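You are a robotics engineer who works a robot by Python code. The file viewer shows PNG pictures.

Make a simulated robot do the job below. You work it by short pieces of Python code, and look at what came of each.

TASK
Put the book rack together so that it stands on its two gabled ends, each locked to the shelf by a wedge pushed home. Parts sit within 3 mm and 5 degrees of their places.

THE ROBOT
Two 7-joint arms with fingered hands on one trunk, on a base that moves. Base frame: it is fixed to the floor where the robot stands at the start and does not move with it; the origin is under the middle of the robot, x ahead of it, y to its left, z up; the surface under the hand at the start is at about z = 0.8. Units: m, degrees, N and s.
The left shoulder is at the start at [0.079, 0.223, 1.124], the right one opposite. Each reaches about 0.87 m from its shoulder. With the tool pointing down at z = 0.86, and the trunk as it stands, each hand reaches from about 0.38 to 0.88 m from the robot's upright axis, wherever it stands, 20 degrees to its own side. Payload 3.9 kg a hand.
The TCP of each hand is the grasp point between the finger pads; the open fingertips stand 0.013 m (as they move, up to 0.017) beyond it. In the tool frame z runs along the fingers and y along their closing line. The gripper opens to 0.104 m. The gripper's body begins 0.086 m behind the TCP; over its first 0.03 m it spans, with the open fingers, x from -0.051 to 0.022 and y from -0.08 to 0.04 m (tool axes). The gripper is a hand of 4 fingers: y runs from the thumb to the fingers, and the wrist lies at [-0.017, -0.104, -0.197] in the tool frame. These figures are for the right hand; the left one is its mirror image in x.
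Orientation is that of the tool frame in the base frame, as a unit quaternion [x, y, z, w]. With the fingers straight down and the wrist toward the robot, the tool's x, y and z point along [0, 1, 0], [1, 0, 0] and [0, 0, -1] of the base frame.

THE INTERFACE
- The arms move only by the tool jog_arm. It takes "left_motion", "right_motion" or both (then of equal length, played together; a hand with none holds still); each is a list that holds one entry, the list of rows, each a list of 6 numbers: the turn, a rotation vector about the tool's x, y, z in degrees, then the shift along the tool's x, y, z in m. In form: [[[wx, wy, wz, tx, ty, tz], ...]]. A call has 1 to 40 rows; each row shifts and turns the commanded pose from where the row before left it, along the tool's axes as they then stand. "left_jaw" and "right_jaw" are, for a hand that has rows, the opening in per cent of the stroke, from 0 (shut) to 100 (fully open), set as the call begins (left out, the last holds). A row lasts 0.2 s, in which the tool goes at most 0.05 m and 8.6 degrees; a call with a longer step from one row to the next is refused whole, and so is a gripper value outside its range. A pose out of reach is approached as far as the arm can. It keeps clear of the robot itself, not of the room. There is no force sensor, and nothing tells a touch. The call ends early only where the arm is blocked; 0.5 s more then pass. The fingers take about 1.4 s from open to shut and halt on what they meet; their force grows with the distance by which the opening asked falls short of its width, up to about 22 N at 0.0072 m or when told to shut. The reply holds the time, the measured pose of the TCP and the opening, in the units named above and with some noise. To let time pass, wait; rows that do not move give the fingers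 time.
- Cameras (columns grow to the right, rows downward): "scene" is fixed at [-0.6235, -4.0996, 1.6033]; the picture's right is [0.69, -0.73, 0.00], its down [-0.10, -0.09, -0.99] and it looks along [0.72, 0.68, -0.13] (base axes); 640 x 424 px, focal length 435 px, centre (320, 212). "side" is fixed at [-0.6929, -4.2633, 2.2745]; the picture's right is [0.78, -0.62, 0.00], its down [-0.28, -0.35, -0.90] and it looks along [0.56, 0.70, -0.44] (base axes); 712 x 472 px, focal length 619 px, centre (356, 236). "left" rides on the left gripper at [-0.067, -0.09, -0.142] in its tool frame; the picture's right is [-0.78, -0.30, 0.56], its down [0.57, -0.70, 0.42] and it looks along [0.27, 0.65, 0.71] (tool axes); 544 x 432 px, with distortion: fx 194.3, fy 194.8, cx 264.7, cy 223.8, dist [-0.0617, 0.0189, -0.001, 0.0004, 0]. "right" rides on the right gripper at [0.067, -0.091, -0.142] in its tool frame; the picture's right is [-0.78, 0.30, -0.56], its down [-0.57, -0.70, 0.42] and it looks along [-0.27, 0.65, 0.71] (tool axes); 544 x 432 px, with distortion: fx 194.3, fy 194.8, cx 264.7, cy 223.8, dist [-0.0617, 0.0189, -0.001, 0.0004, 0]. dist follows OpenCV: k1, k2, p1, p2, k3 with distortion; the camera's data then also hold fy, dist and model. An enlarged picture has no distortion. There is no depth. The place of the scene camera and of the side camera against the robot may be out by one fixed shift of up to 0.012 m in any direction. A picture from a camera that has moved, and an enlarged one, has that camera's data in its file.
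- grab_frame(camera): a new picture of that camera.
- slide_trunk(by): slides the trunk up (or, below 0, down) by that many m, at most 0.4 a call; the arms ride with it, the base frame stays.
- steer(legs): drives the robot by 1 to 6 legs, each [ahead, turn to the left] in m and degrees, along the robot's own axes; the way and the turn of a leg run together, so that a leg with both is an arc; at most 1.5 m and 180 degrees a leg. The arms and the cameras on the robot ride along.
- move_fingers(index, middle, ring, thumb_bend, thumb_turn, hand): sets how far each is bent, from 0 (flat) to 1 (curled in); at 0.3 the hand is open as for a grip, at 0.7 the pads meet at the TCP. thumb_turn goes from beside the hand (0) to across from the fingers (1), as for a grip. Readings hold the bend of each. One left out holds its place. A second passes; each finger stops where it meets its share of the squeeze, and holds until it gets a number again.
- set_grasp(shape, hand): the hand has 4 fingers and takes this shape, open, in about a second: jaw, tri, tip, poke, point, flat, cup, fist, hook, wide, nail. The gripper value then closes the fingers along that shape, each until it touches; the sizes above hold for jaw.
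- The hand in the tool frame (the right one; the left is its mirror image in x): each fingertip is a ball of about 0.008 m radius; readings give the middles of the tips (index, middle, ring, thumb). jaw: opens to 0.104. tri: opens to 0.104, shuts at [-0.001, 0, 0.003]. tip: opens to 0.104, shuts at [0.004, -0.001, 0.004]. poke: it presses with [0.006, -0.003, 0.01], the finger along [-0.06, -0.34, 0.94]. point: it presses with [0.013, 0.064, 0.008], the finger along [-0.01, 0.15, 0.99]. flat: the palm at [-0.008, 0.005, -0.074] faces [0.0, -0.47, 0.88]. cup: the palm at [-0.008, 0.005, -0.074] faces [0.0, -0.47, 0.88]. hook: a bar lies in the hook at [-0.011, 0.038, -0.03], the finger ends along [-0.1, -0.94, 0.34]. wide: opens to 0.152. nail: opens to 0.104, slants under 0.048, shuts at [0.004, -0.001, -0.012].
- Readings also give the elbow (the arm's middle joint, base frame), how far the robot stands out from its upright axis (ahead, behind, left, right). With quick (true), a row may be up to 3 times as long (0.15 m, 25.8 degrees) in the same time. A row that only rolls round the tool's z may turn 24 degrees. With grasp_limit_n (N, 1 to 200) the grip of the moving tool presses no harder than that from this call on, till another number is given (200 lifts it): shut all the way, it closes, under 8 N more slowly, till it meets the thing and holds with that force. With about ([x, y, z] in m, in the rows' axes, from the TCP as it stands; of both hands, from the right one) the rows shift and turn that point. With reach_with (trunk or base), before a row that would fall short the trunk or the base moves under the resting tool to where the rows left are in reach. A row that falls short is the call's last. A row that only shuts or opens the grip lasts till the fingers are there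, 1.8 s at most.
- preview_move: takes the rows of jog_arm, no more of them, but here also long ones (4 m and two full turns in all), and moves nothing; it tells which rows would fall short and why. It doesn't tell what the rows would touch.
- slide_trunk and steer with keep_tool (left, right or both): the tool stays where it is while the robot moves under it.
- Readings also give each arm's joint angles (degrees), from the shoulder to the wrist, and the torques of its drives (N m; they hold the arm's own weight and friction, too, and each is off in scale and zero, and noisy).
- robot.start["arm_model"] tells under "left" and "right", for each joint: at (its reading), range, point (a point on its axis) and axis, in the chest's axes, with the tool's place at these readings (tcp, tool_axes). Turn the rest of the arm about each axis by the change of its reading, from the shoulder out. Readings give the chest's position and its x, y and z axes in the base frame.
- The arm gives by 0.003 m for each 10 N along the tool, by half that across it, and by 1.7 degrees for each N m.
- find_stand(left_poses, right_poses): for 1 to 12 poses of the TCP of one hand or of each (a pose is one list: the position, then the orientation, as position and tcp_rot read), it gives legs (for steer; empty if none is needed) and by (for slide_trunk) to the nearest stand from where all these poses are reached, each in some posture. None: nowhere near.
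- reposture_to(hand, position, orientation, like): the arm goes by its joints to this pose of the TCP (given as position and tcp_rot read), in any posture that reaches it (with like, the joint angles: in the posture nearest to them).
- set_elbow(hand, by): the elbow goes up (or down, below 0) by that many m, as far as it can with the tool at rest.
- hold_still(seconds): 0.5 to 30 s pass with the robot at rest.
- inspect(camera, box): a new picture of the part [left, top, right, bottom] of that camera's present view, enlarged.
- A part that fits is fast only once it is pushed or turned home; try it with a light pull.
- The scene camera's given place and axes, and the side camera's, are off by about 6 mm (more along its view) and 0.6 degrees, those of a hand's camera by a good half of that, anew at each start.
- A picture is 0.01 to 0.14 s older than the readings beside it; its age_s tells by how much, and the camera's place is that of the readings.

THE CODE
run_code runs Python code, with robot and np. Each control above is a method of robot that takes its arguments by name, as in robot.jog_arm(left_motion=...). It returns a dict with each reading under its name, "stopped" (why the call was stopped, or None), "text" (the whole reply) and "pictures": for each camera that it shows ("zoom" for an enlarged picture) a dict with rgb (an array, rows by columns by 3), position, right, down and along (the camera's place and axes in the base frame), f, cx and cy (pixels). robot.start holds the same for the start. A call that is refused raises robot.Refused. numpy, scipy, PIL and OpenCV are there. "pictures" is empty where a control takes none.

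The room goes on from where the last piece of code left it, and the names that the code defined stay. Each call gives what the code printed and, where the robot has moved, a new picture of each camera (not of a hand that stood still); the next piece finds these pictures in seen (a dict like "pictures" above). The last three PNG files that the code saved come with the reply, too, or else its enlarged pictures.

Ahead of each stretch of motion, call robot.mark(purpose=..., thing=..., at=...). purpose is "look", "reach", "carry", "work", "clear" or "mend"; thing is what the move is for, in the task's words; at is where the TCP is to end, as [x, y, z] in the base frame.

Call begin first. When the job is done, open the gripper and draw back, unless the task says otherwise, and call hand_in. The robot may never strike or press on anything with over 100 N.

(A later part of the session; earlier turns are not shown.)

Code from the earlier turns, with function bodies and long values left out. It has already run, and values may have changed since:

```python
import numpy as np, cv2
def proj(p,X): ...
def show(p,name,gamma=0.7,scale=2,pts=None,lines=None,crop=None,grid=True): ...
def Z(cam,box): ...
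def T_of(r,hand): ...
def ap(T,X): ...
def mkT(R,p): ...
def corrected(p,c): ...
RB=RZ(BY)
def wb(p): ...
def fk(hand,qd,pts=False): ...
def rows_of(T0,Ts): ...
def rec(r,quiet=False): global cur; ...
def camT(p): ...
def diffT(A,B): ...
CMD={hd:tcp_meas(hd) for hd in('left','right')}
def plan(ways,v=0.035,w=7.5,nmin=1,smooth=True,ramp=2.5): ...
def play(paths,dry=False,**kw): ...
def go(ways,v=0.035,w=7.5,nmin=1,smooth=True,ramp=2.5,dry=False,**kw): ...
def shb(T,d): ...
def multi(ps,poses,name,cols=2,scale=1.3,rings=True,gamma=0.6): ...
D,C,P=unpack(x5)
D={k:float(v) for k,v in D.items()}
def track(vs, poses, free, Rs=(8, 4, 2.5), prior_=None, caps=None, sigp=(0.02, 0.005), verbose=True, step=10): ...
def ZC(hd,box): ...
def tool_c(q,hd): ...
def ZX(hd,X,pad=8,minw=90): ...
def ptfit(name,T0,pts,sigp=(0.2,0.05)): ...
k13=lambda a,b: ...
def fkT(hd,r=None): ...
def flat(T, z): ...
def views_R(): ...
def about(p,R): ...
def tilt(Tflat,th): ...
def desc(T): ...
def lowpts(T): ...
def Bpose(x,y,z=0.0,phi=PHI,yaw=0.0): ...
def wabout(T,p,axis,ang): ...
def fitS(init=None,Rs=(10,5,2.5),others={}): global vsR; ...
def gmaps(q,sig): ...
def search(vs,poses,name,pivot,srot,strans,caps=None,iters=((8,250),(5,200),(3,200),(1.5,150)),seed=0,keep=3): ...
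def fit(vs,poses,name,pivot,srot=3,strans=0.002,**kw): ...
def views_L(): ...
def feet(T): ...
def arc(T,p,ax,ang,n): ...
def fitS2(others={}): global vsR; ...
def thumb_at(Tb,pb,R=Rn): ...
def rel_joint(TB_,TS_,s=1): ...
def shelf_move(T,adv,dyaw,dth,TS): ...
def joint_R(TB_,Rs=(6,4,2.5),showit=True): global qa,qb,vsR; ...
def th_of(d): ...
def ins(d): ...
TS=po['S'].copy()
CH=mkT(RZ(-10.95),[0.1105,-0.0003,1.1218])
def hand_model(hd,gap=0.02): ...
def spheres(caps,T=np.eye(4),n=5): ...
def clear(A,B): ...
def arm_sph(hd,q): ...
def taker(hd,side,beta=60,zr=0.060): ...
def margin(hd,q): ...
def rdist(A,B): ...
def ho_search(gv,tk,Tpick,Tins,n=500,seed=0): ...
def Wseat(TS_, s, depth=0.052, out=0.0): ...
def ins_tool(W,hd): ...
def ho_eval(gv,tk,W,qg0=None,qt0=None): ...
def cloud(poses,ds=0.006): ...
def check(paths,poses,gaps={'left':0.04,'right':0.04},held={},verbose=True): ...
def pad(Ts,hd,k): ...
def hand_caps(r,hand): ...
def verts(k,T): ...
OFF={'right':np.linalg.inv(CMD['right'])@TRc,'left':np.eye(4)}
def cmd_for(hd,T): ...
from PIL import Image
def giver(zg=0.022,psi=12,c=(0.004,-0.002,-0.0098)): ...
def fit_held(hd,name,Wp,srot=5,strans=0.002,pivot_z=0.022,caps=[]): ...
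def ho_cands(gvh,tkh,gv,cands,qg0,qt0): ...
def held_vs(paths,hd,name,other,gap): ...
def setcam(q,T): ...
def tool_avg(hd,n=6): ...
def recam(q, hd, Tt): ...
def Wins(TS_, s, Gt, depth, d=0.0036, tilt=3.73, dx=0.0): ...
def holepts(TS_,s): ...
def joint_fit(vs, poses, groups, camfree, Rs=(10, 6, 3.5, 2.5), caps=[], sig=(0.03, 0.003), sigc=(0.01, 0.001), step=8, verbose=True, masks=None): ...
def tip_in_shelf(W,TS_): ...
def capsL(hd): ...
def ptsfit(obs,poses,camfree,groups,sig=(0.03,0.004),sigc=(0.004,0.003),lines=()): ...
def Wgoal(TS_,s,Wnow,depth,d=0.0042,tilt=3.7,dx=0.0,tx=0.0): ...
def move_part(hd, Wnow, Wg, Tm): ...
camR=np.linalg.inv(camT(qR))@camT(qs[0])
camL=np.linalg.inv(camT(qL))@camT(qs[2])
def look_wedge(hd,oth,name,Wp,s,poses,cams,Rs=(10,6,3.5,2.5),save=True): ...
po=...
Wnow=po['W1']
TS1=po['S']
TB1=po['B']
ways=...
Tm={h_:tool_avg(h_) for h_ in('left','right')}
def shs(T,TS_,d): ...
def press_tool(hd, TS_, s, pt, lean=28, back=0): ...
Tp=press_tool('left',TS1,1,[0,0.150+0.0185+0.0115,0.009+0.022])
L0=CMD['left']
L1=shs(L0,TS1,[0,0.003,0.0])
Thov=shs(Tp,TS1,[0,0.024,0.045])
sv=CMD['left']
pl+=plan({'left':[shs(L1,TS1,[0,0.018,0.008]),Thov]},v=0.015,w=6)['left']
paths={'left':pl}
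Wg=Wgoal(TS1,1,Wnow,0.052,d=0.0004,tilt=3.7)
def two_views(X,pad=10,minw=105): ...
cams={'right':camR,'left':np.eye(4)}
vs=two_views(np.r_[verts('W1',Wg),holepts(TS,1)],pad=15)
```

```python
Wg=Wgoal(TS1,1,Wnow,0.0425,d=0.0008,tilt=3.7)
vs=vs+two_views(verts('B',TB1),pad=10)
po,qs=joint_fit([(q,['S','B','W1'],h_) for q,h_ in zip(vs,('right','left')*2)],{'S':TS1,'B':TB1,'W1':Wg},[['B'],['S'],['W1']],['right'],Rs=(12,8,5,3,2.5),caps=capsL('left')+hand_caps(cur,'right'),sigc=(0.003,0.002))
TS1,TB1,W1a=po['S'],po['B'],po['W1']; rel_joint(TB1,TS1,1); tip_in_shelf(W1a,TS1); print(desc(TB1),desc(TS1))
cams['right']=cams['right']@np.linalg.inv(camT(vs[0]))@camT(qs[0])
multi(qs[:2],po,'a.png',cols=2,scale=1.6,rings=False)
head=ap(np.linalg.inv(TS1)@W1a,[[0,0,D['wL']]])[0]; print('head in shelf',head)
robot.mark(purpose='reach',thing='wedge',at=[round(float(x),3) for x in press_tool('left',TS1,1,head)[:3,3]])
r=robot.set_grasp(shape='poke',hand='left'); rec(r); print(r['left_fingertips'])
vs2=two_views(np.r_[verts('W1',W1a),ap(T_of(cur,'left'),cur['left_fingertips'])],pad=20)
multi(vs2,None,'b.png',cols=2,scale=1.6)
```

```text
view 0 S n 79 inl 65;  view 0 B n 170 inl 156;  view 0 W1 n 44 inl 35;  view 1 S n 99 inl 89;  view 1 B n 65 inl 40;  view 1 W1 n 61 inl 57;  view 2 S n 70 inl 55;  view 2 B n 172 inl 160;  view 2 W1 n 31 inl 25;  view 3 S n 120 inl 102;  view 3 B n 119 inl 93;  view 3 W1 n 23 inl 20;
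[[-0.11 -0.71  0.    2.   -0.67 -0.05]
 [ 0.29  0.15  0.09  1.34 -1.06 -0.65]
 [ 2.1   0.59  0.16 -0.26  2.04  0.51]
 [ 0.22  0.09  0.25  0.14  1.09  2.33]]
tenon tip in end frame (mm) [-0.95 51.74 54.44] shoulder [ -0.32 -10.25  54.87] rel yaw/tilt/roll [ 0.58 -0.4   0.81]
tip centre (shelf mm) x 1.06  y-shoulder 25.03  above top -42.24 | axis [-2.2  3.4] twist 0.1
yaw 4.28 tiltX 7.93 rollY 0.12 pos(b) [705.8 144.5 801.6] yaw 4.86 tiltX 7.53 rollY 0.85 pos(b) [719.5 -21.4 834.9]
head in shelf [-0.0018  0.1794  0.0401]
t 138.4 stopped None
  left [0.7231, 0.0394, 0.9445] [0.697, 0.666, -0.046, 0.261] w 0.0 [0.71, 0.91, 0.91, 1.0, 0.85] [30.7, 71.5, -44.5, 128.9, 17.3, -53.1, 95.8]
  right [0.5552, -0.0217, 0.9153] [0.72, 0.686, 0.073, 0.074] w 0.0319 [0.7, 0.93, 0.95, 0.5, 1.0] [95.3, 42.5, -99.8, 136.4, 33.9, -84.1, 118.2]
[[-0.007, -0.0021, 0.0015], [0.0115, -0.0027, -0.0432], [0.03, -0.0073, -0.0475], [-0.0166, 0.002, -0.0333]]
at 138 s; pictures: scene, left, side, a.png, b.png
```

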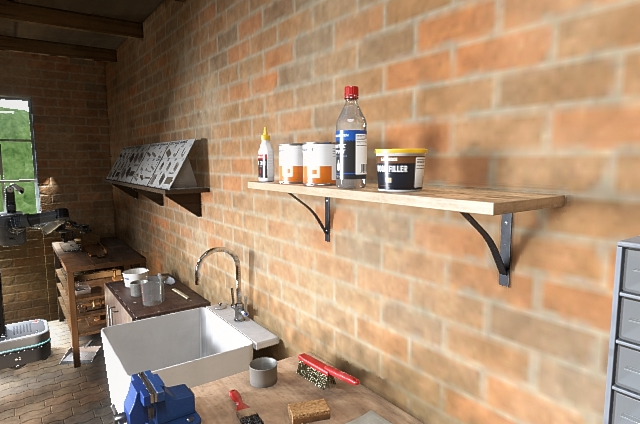

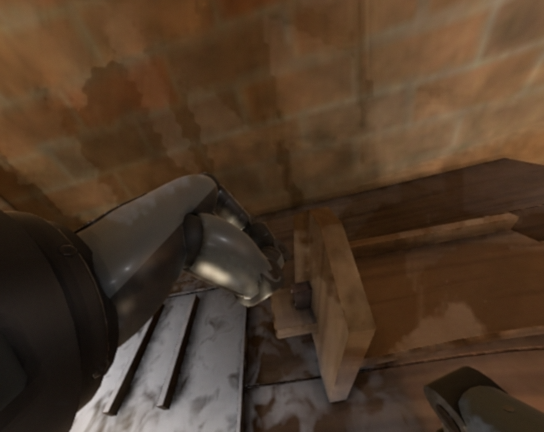

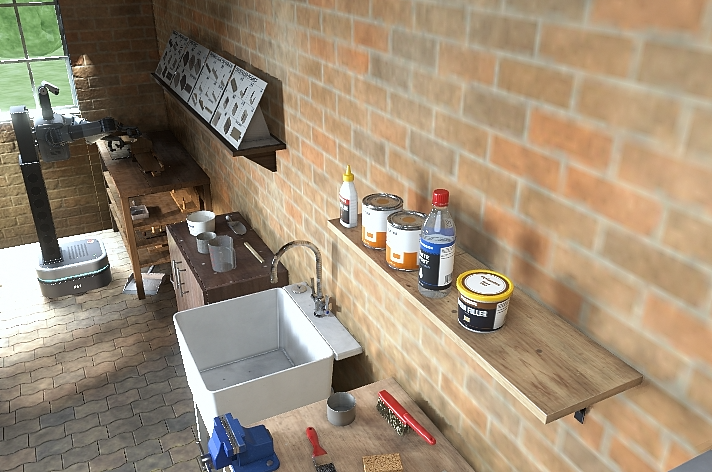

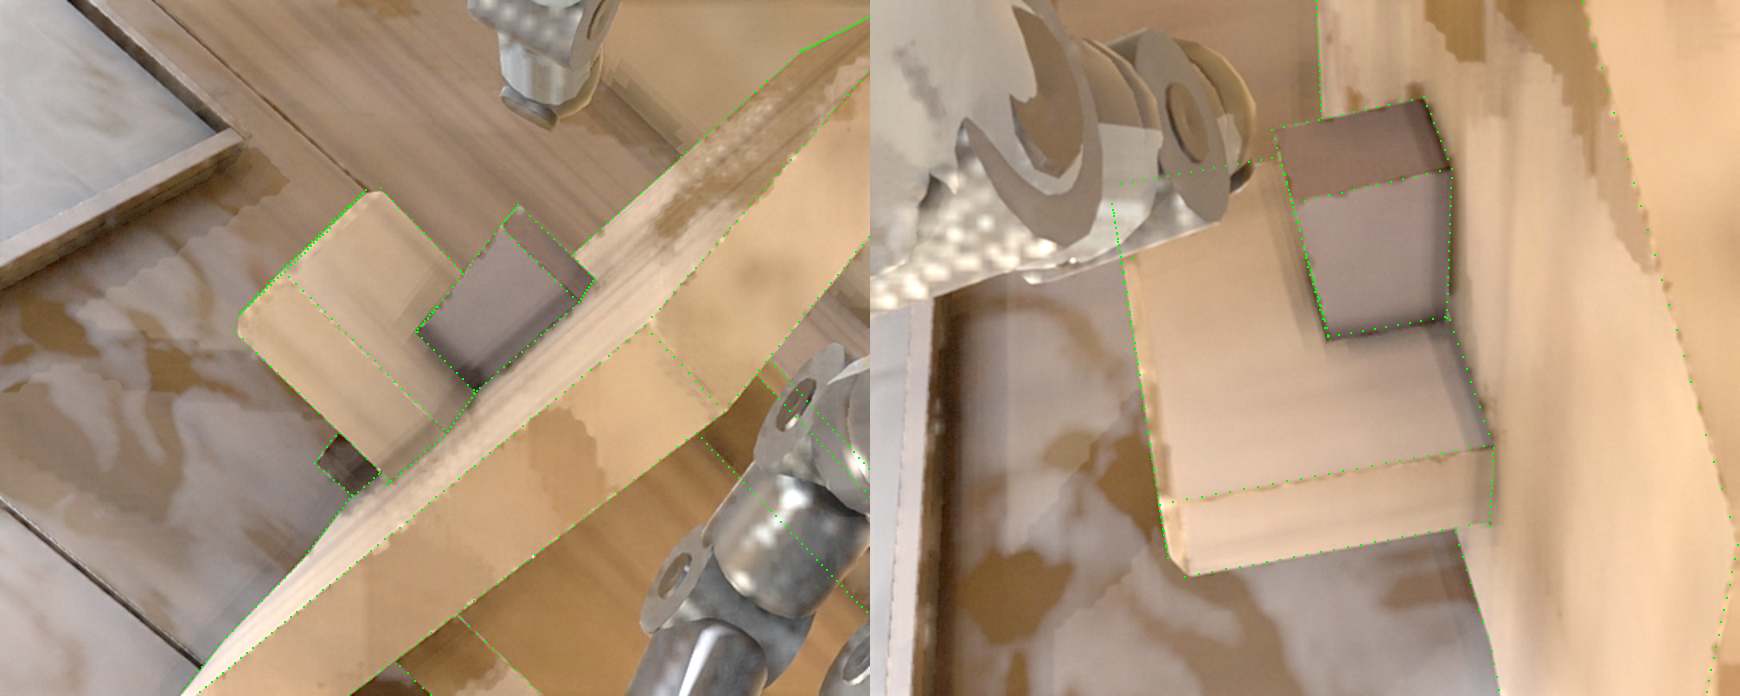

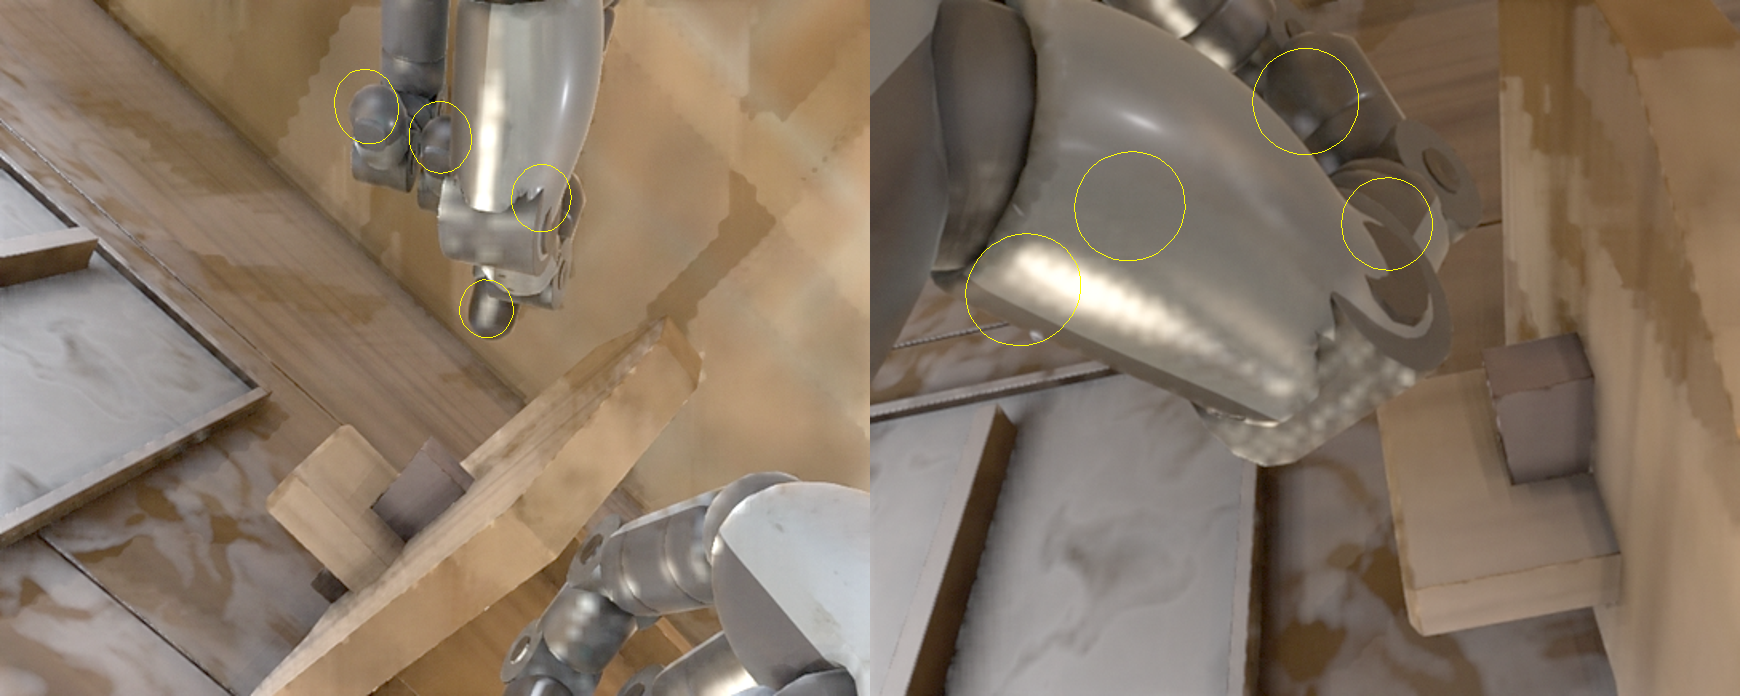

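```python
OFF['left']=np.linalg.inv(CMD['left'])@tool_avg('left')
Tp=press_tool('left',TS1,1,[-0.0012,0.1812,0.0401]); T1=cmd_for('left',shs(Tp,TS1,[0,0,0.005]))
paths=plan({'left':[shs(T1,TS1,[0,0.003,0.012]),T1]},v=0.012,w=4)
check({'left':paths['left']+[shs(T1,TS1,[0,0,-0.025])]},{'B':TB1,'S':TS1},gaps={'left':0.0,'right':0.03})
r=play(paths)
TLm=tool_avg('left'); print('ball in shelf',np.round(ap(np.linalg.inv(TS1)@TLm,cur['left_fingertips'])*1000,1))
vs2=two_views(np.r_[verts('W1',W1a)[4:],holepts(TS1,1),ap(TLm,cur['left_fingertips'])[:1]],pad=20)
multi(vs2,{'W1':W1a,'S':TS1,'B':TB1},'a.png',cols=2,scale=1.6)
```

```text
L hand, arm, low [held, low] | R hand, arm, low [held, low] | between (mm)
[[ 26 153 127  40 227  97  52]
 [ 20 147 123  40 227  97  45]
 [ 12 137 114  40 227  97  34]
 [  7 129 104  40 227  97  24]
 [  6 124  97  40 227  97  18]
 [  5 123  95  40 227  97  16]
 [  1 111  70  40 227  97   3]]
end q {'left': array([ 27.,  65., -49., 124.,   6., -51.,  98.]), 'right': array([  95.,   42., -100.,  136.,   34.,  -84.,  118.])}
t 140.0 rows 6 stopped None
  left meas-cmd (deg,mm bench) [-0.21 -0.22  0.2   0.77 -1.44  0.42] q [29.4, 65.5, -48.0, 125.9, 9.9, -53.8, 96.7] w 0.0
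   tips [[-7.6, 0.2, 2.7], [11.0, -2.9, -46.3], [30.6, -6.8, -54.0], [-7.1, -3.3, -38.6]] tq [12.23, 7.85, 6.78, 5.37, -1.25, 0.62, 0.1]
ball in shelf [[ -1.4 180.5  54.3]
 [-20.7 220.2  82.6]
 [-26.6 240.2  77.3]
 [-18.9 200.9  85.8]]
at 140 s; pictures: scene, left, side, a.png
```

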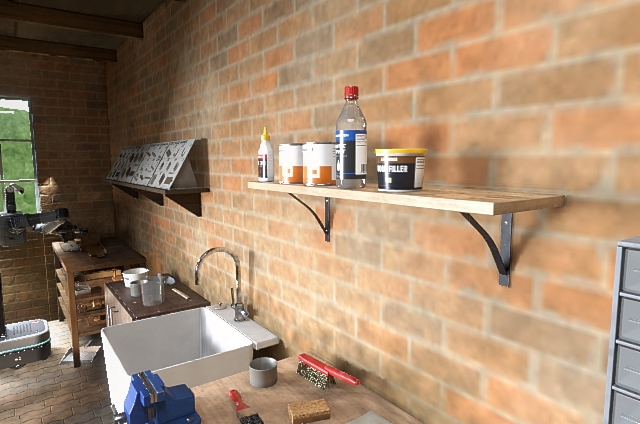

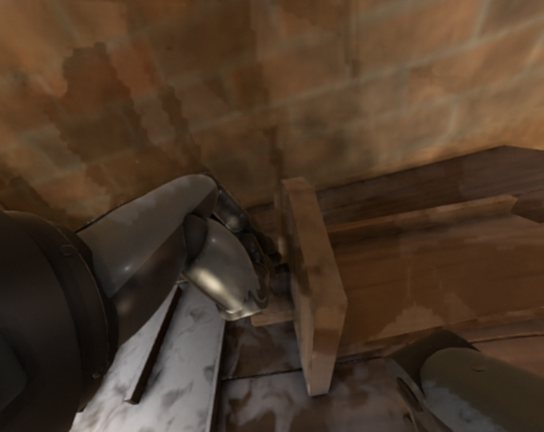

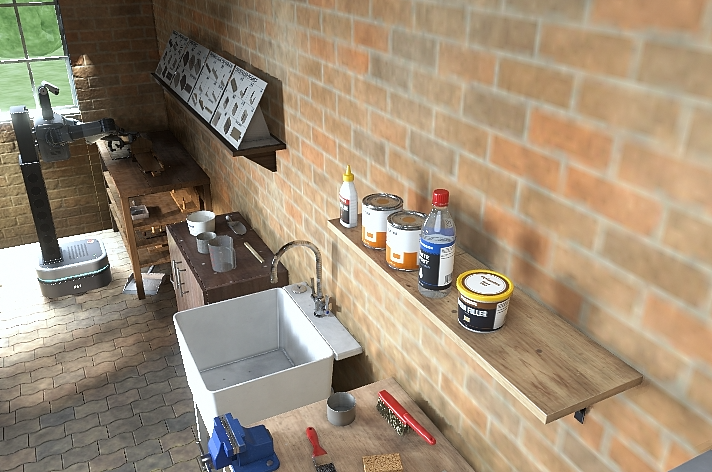

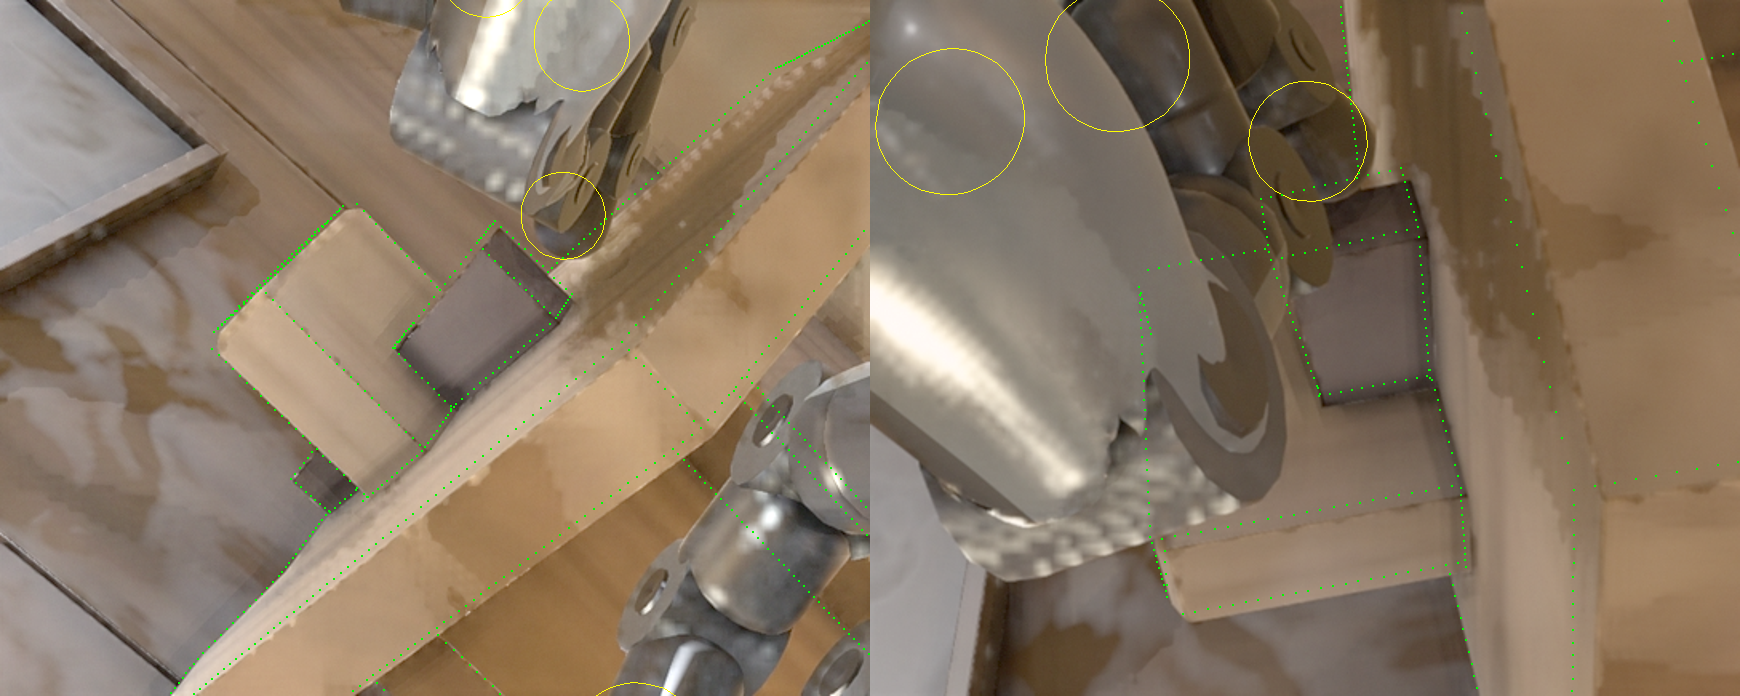

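```python
def refit(X,poses,hd='left',show_=True,Rs=(14,9,5,3,2.5),end='B',w='W1',s=1):
    vs=two_views(X,pad=15)+two_views(verts(end,poses[end]),pad=10)
    po,qs=joint_fit([(q,list(poses),h_) for q,h_ in zip(vs,('right','left')*2)],poses,[[k] for k in poses],['right' if hd=='left' else 'left'],Rs=Rs,caps=capsL('left')+capsL('right'),sigc=(0.003,0.002))
    rel_joint(po[end],po['S'],s); tip_in_shelf(po[w],po['S']); print(desc(po[end]),'|',desc(po['S']))
    if show_: multi(qs,po,'a.png',cols=2,scale=1.5,rings=False)
    return po,qs
po,qs=refit(np.r_[verts('W1',W1a),holepts(TS1,1)],{'S':TS1,'B':TB1,'W1':W1a})
q=corrected(Z('side',[110,100,170,160]),C['side']); show(q,'b.png',scale=1.5)
```

```text
view 0 S n 84 inl 75;  view 0 B n 168 inl 152;  view 0 W1 n 39 inl 35;  view 1 S n 74 inl 64;  view 1 B n 60 inl 47;  view 1 W1 n 30 inl 25;  view 2 S n 74 inl 67;  view 2 B n 170 inl 156;  view 2 W1 n 34 inl 32;  view 3 S n 111 inl 96;  view 3 B n 128 inl 118;  view 3 W1 n 10 inl 10;
[[-0.08 -1.22 -0.14 -0.69 -0.21 -1.62]
 [ 0.97  0.15  0.25 -1.18  0.33 -1.  ]
 [-0.62  0.9  -0.13  0.08 -0.78 -2.43]
 [ 0.17  0.14  0.11 -2.1   2.62 -1.8 ]]
tenon tip in end frame (mm) [ 0.12 52.08 52.67] shoulder [ 0.32 -9.9  54.24] rel yaw/tilt/roll [ 0.19 -1.45 -0.55]
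tip centre (shelf mm) x -0.07  y-shoulder 25.06  above top -42.85 | axis [-0.4  2.4] twist 0.2
yaw 4.52 tiltX 8.90 rollY 0.24 pos(b) [704.6 144.8 800.7] | yaw 4.72 tiltX 7.45 rollY -0.35 pos(b) [718.8 -21.5 833.3]
at 140 s; pictures: a.png, b.png
```

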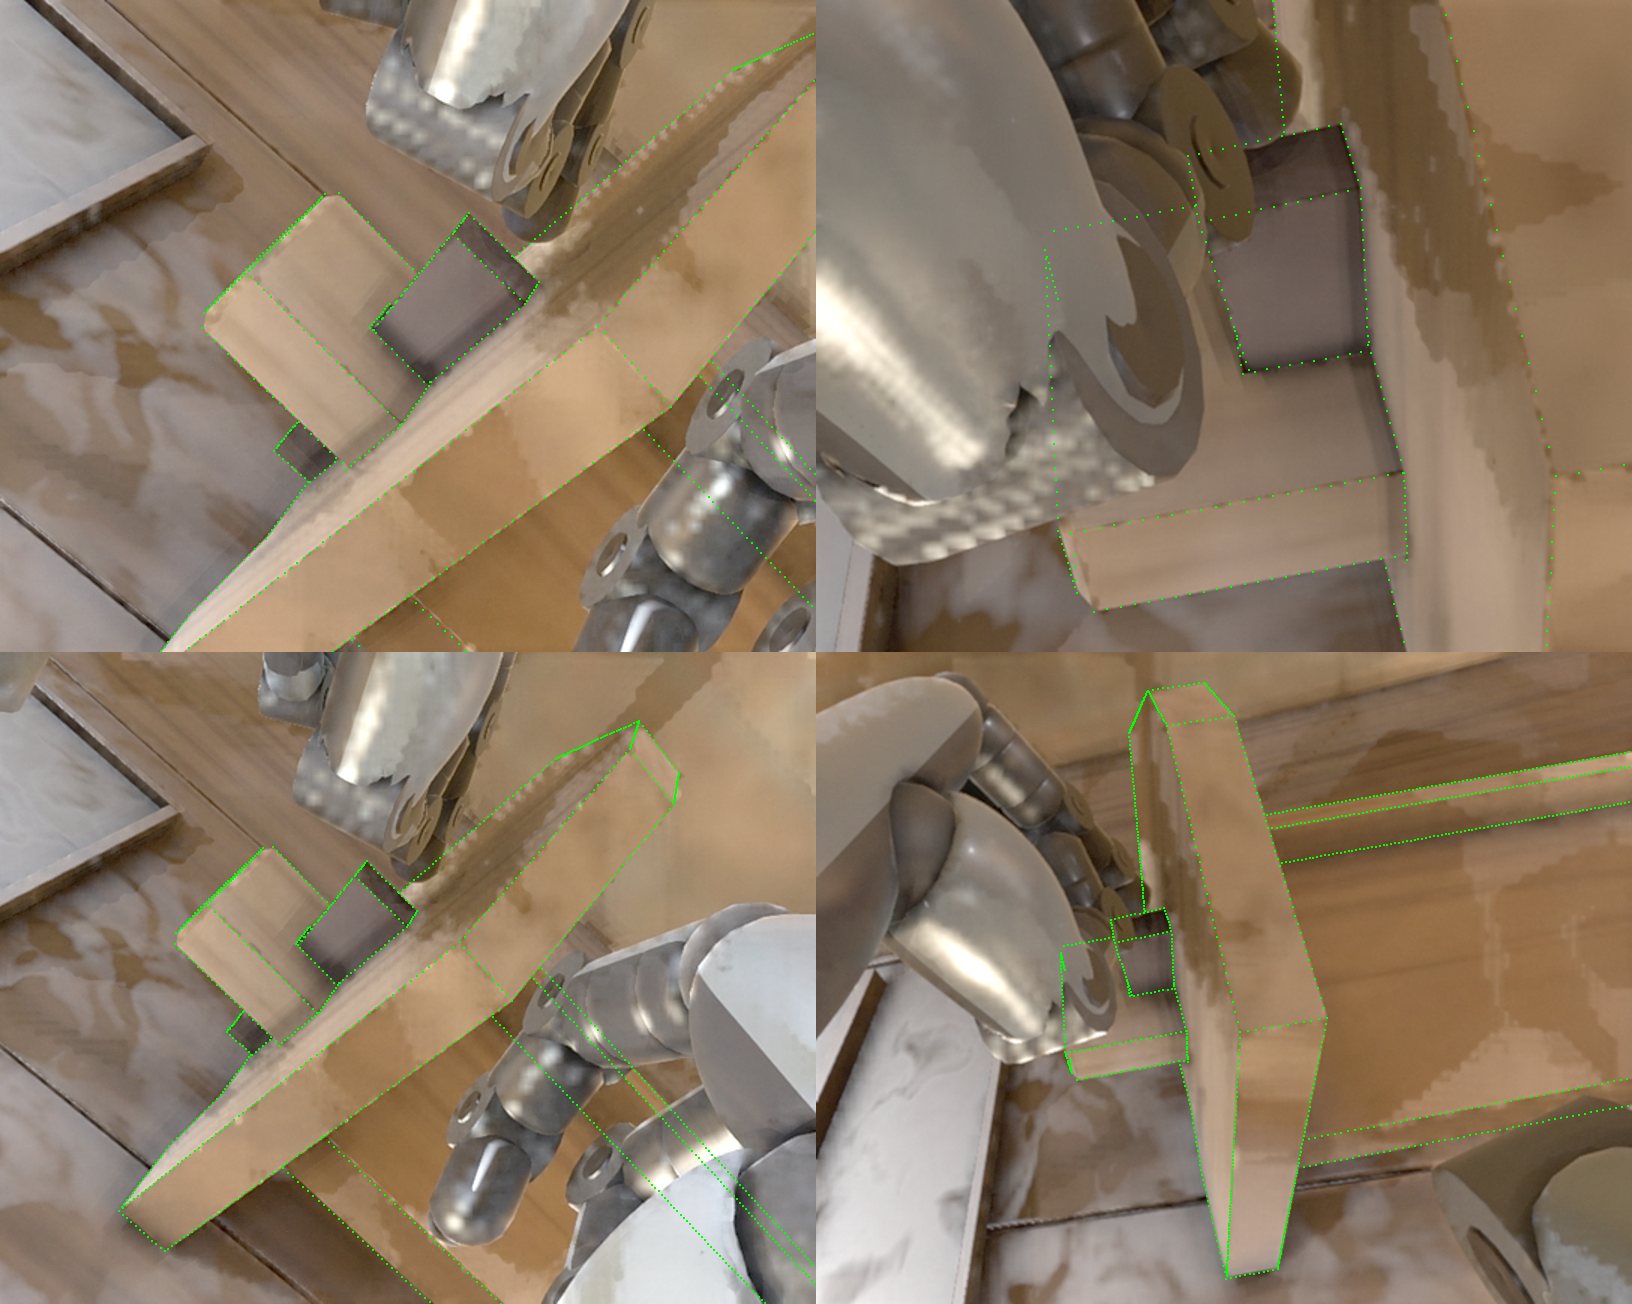

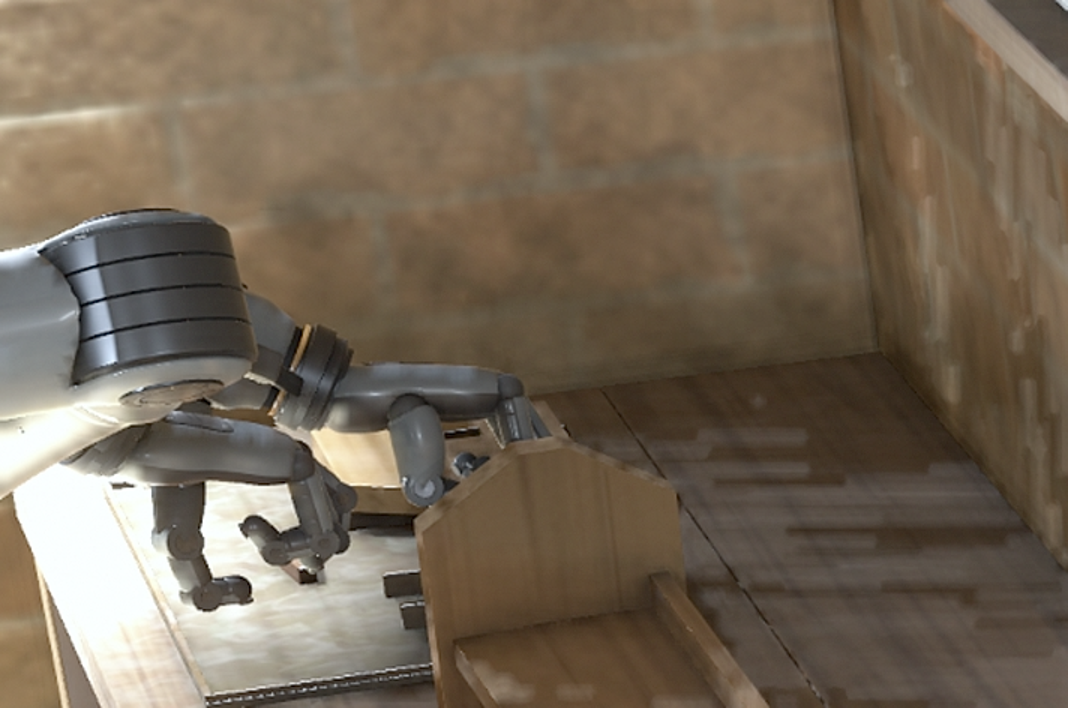

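```python
TS1,TB1,W1a=po['S'],po['B'],po['W1']
ball=ap(np.linalg.inv(TS1)@TLm,cur['left_fingertips'])[0]; head=ap(np.linalg.inv(TS1)@W1a,[[0,0,D['wL']]])[0]; print(ball,head)
tq0=np.array(cur['left_joint torques']); L0=CMD['left']; off0=diffT(L0,TLm)
gap=ball[2]-0.008-head[2]
La=shs(L0,TS1,[head[0]-ball[0],0,-gap]); Lb=shs(La,TS1,[0,-0.0012,-0.014])
pl=plan({'left':[La,Lb]},v=0.003,w=3)['left']; pr=plan({'right':[shb(CMD['right'],[-0.022,-0.008,-0.012])]},nmin=5)['right']
paths={'left':pl,'right':pr+[pr[-1]]*(len(pl)-len(pr))}
robot.mark(purpose='work',thing='wedge',at=[round(float(x),3) for x in Lb[:3,3]])
r=play(paths)
TLm=tool_avg('left'); print('dev',np.round(diffT(CMD['left'],TLm)-off0,2),'dtq',np.round(np.array(cur['left_joint torques'])-tq0,2))
Wg=Wgoal(TS1,1,W1a,0.052,d=0.0004,tilt=3.7)
TBg=TB1.copy(); TBg=wabout(TB1,ap(TB1,[[0,0,0.054]])[0],TB1[:3,0],-1.2)
po,qs=refit(np.r_[verts('W1',Wg),holepts(TS1,1)],{'S':TS1,'B':TBg,'W1':Wg},Rs=(18,12,8,5,3,2.5))
```

```text
[0.     0.1806 0.0561] [-0.0006  0.1782  0.0396]
t 142.8 rows 10 stopped None
  left meas-cmd (deg,mm bench) [-0.18 -0.79 -0.21 -0.4  -1.44  8.79] q [27.2, 64.5, -48.3, 124.3, 6.7, -51.4, 96.9] w 0.0
   tips [[-7.6, 0.2, 2.7], [11.0, -2.9, -46.3], [30.6, -6.8, -54.0], [-7.1, -3.3, -38.6]] tq [6.4, 7.11, 0.73, 3.88, 0.63, -0.03, -0.23]
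  right meas-cmd (deg,mm bench) [-0.06  0.11  0.04  0.69 -2.15 -0.58] q [94.3, 42.2, -102.7, 139.4, 30.6, -86.2, 121.4] w 0.0319
   tips [[9.9, 23.1, -10.7], [-10.6, -3.3, -45.5], [-30.0, -7.6, -53.3], [0.1, -26.0, -12.9]] tq [11.86, 4.4, 6.54, 0.76, -1.24, -0.4, 0.07]
dev [ 0.06 -0.52 -0.43  0.09  0.15  7.79] dtq [-5.83 -0.74 -6.05 -1.49  1.88 -0.65 -0.33]
  view 0 S n 93 inl 77;  view 0 B n 181 inl 174;  view 0 W1 n 31 inl 21;  view 1 S n 60 inl 42;  view 1 B n 56 inl 42;  view 1 W1 n 27 inl 23;  view 2 S n 80 inl 71;  view 2 B n 167 inl 155;  view 2 W1 n 23 inl 19;  view 3 S n 106 inl 88;  view 3 B n 124 inl 112;  view 3 W1 n 11 inl 9;
[[-0.2   0.75 -0.08  0.25  0.7  -0.33]
 [-0.54  0.1   0.06  0.91 -0.11 -1.12]
 [-2.   -0.34  1.24 -0.87 -1.03  2.57]
 [ 0.11 -0.05  0.05 -2.35  1.69  0.3 ]]
tenon tip in end frame (mm) [-0.28 52.4  54.31] shoulder [-0.23 -9.6  54.22] rel yaw/tilt/roll [0.04 0.09 0.09]
tip centre (shelf mm) x -1.01  y-shoulder 23.92  above top -48.57 | axis [1.2 3.9] twist 1.3
yaw 4.59 tiltX 7.16 rollY 0.33 pos(b) [705.6 143.8 799.4] | yaw 4.64 tiltX 7.25 rollY 0.41 pos(b) [719.  -20.7 833.1]
at 143 s; pictures: scene, right, left, side, a.png
```

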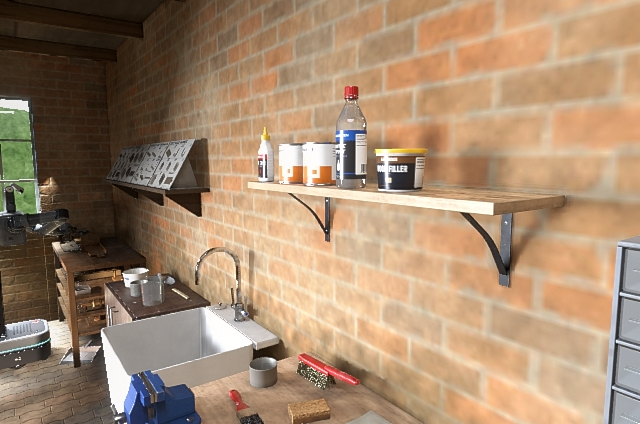

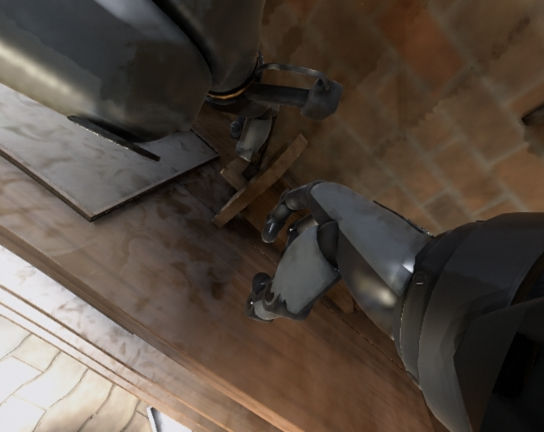

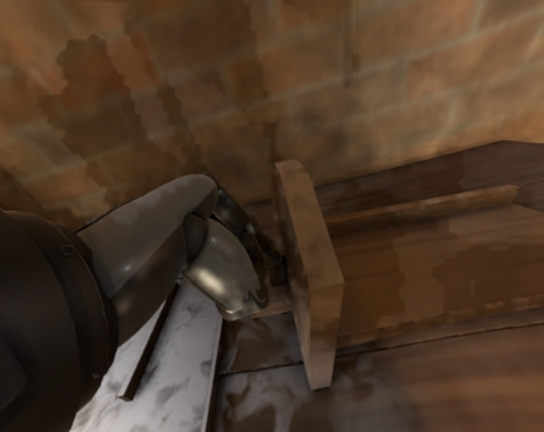

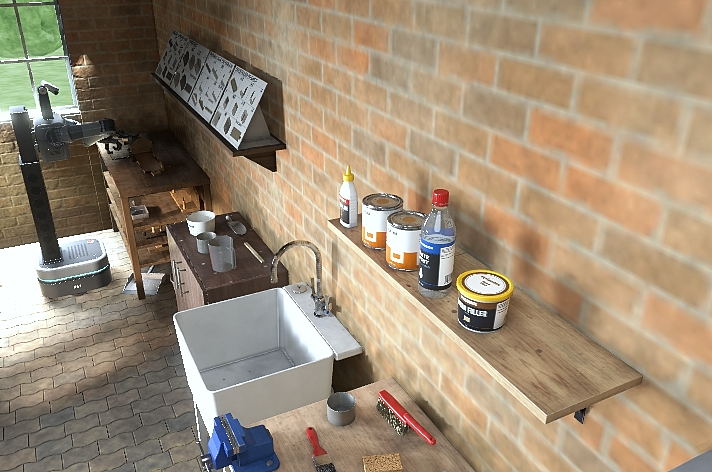

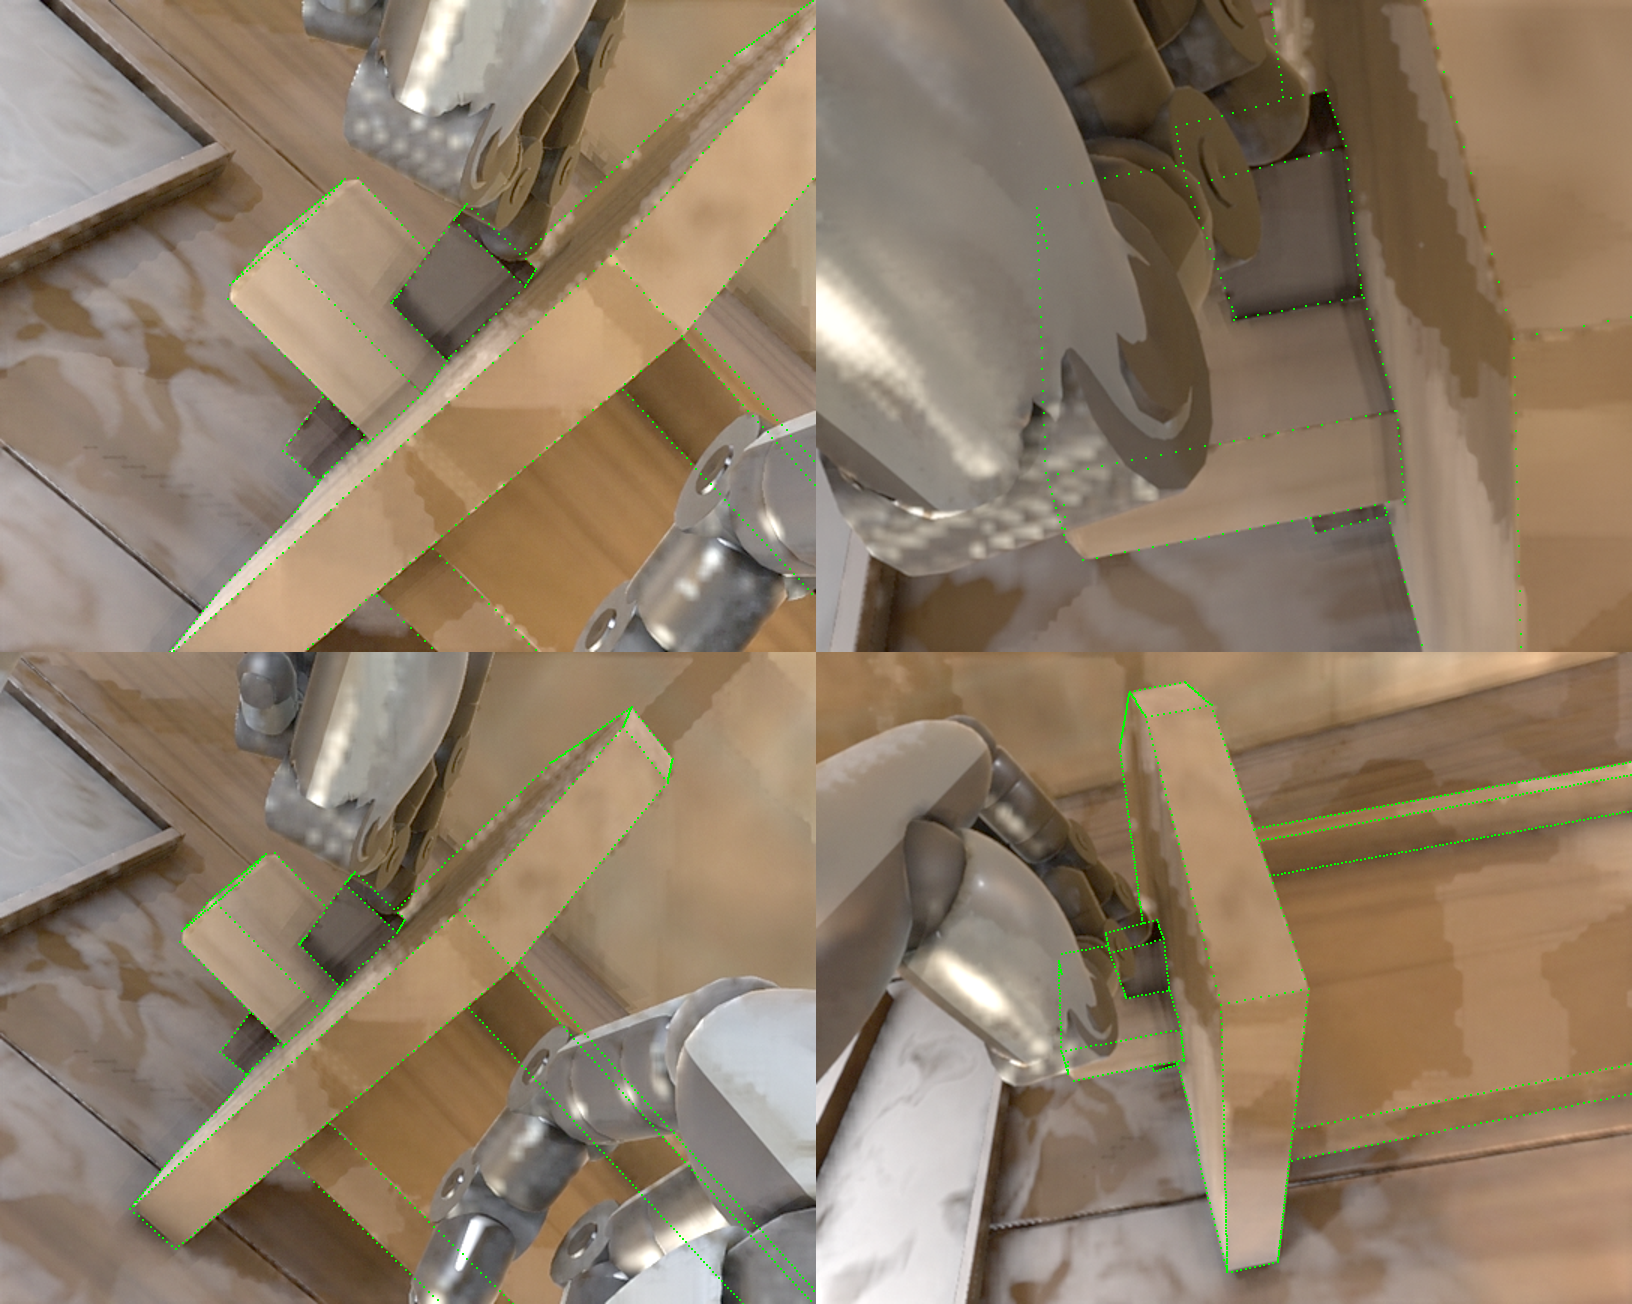

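```python
def force(hd,dtq,r=None):
    r=r or cur; q=np.array(r[hd+'_joint angles'],float); T0=fk(hd,q); J=np.zeros((3,7))
    for i in range(7):
        d=q.copy(); d[i]+=0.1; J[:,i]=(fk(hd,d)[:3,3]-T0[:3,3])/np.radians(0.1)
    w=np.array([1,1,1,1,2.5,2.5,2.5]); F=np.linalg.lstsq((J*w).T,np.array(dtq)*w,rcond=None)[0]
    return np.round(RB.T@CH[:3,:3]@F,1)
print('force on wedge',force('left',np.array(cur['left_joint torques'])-tq0))
TS1,TB1,W1a=po['S'],po['B'],po['W1']
g=corrected(robot.grab_frame(camera='right')['pictures']['right'],C['right']); uv=proj(g,ap(W1a,[[0,0,0.04]]))[0]; bx=[uv[0]-45,uv[1]-36,uv[0]+45,uv[1]+36]
z0=Z('right',bx)
r=go({'left':[shb(CMD['left'],[0,0,-0.0045])]},v=0.002)
print('force on wedge',force('left',np.array(cur['left_joint torques'])-tq0))
z1=Z('right',bx)
a=np.concatenate([z0['rgb'],z1['rgb']],1); a=(255*(a/255.)**0.55).astype(np.uint8); Image.fromarray(a).resize((1740,696),Image.BICUBIC).save('b.png')
po,qs=refit(np.r_[verts('W1',W1a),holepts(TS1,1)],{'S':TS1,'B':TB1,'W1':W1a},Rs=(12,8,5,3,2.5),show_=False)
```

```text
force on wedge [ -2.   -1.3 -11.4]
t 144.2 rows 5 stopped None
  left meas-cmd (deg,mm bench) [-0.18 -1.14 -0.29  0.96 -1.97 12.24] q [26.8, 64.2, -48.3, 124.1, 5.9, -51.1, 97.1] w 0.0
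   tips [[-7.6, 0.2, 2.7], [11.0, -2.9, -46.3], [30.6, -6.8, -54.0], [-6.8, -4.2, -40.4]] tq [4.15, 6.34, -1.73, 2.49, 1.3, -0.33, -0.41]
force on wedge [  0.5  -2.8 -17.3]
  view 0 S n 94 inl 82;  view 0 B n 181 inl 162;  view 0 W1 n 30 inl 25;  view 1 S n 57 inl 39;  view 1 B n 58 inl 42;  view 1 W1 n 28 inl 19;  view 2 S n 85 inl 76;  view 2 B n 166 inl 154;  view 2 W1 n 23 inl 21;  view 3 S n 108 inl 91;  view 3 B n 129 inl 116;  view 3 W1 n 10 inl 8;
[[ 0.09 -0.15 -0.01  0.27  0.83 -0.04]
 [ 0.1  -0.07 -0.04  0.23  0.8   0.31]
 [-0.19  0.16  0.17 -0.87  0.24 -0.62]
 [ 0.17 -0.02  0.18 -2.92  1.32  0.27]]
tenon tip in end frame (mm) [-0.18 52.51 54.21] shoulder [-0.1  -9.48 54.12] rel yaw/tilt/roll [0.07 0.08 0.  ]
tip centre (shelf mm) x -1.21  y-shoulder 23.85  above top -49.48 | axis [1.6 3.8] twist 1.5
yaw 4.56 tiltX 7.26 rollY 0.27 pos(b) [705.7 144.6 799.8] | yaw 4.63 tiltX 7.34 rollY 0.26 pos(b) [719.2 -19.9 833.1]
at 144 s; pictures: scene, side, b.png
```

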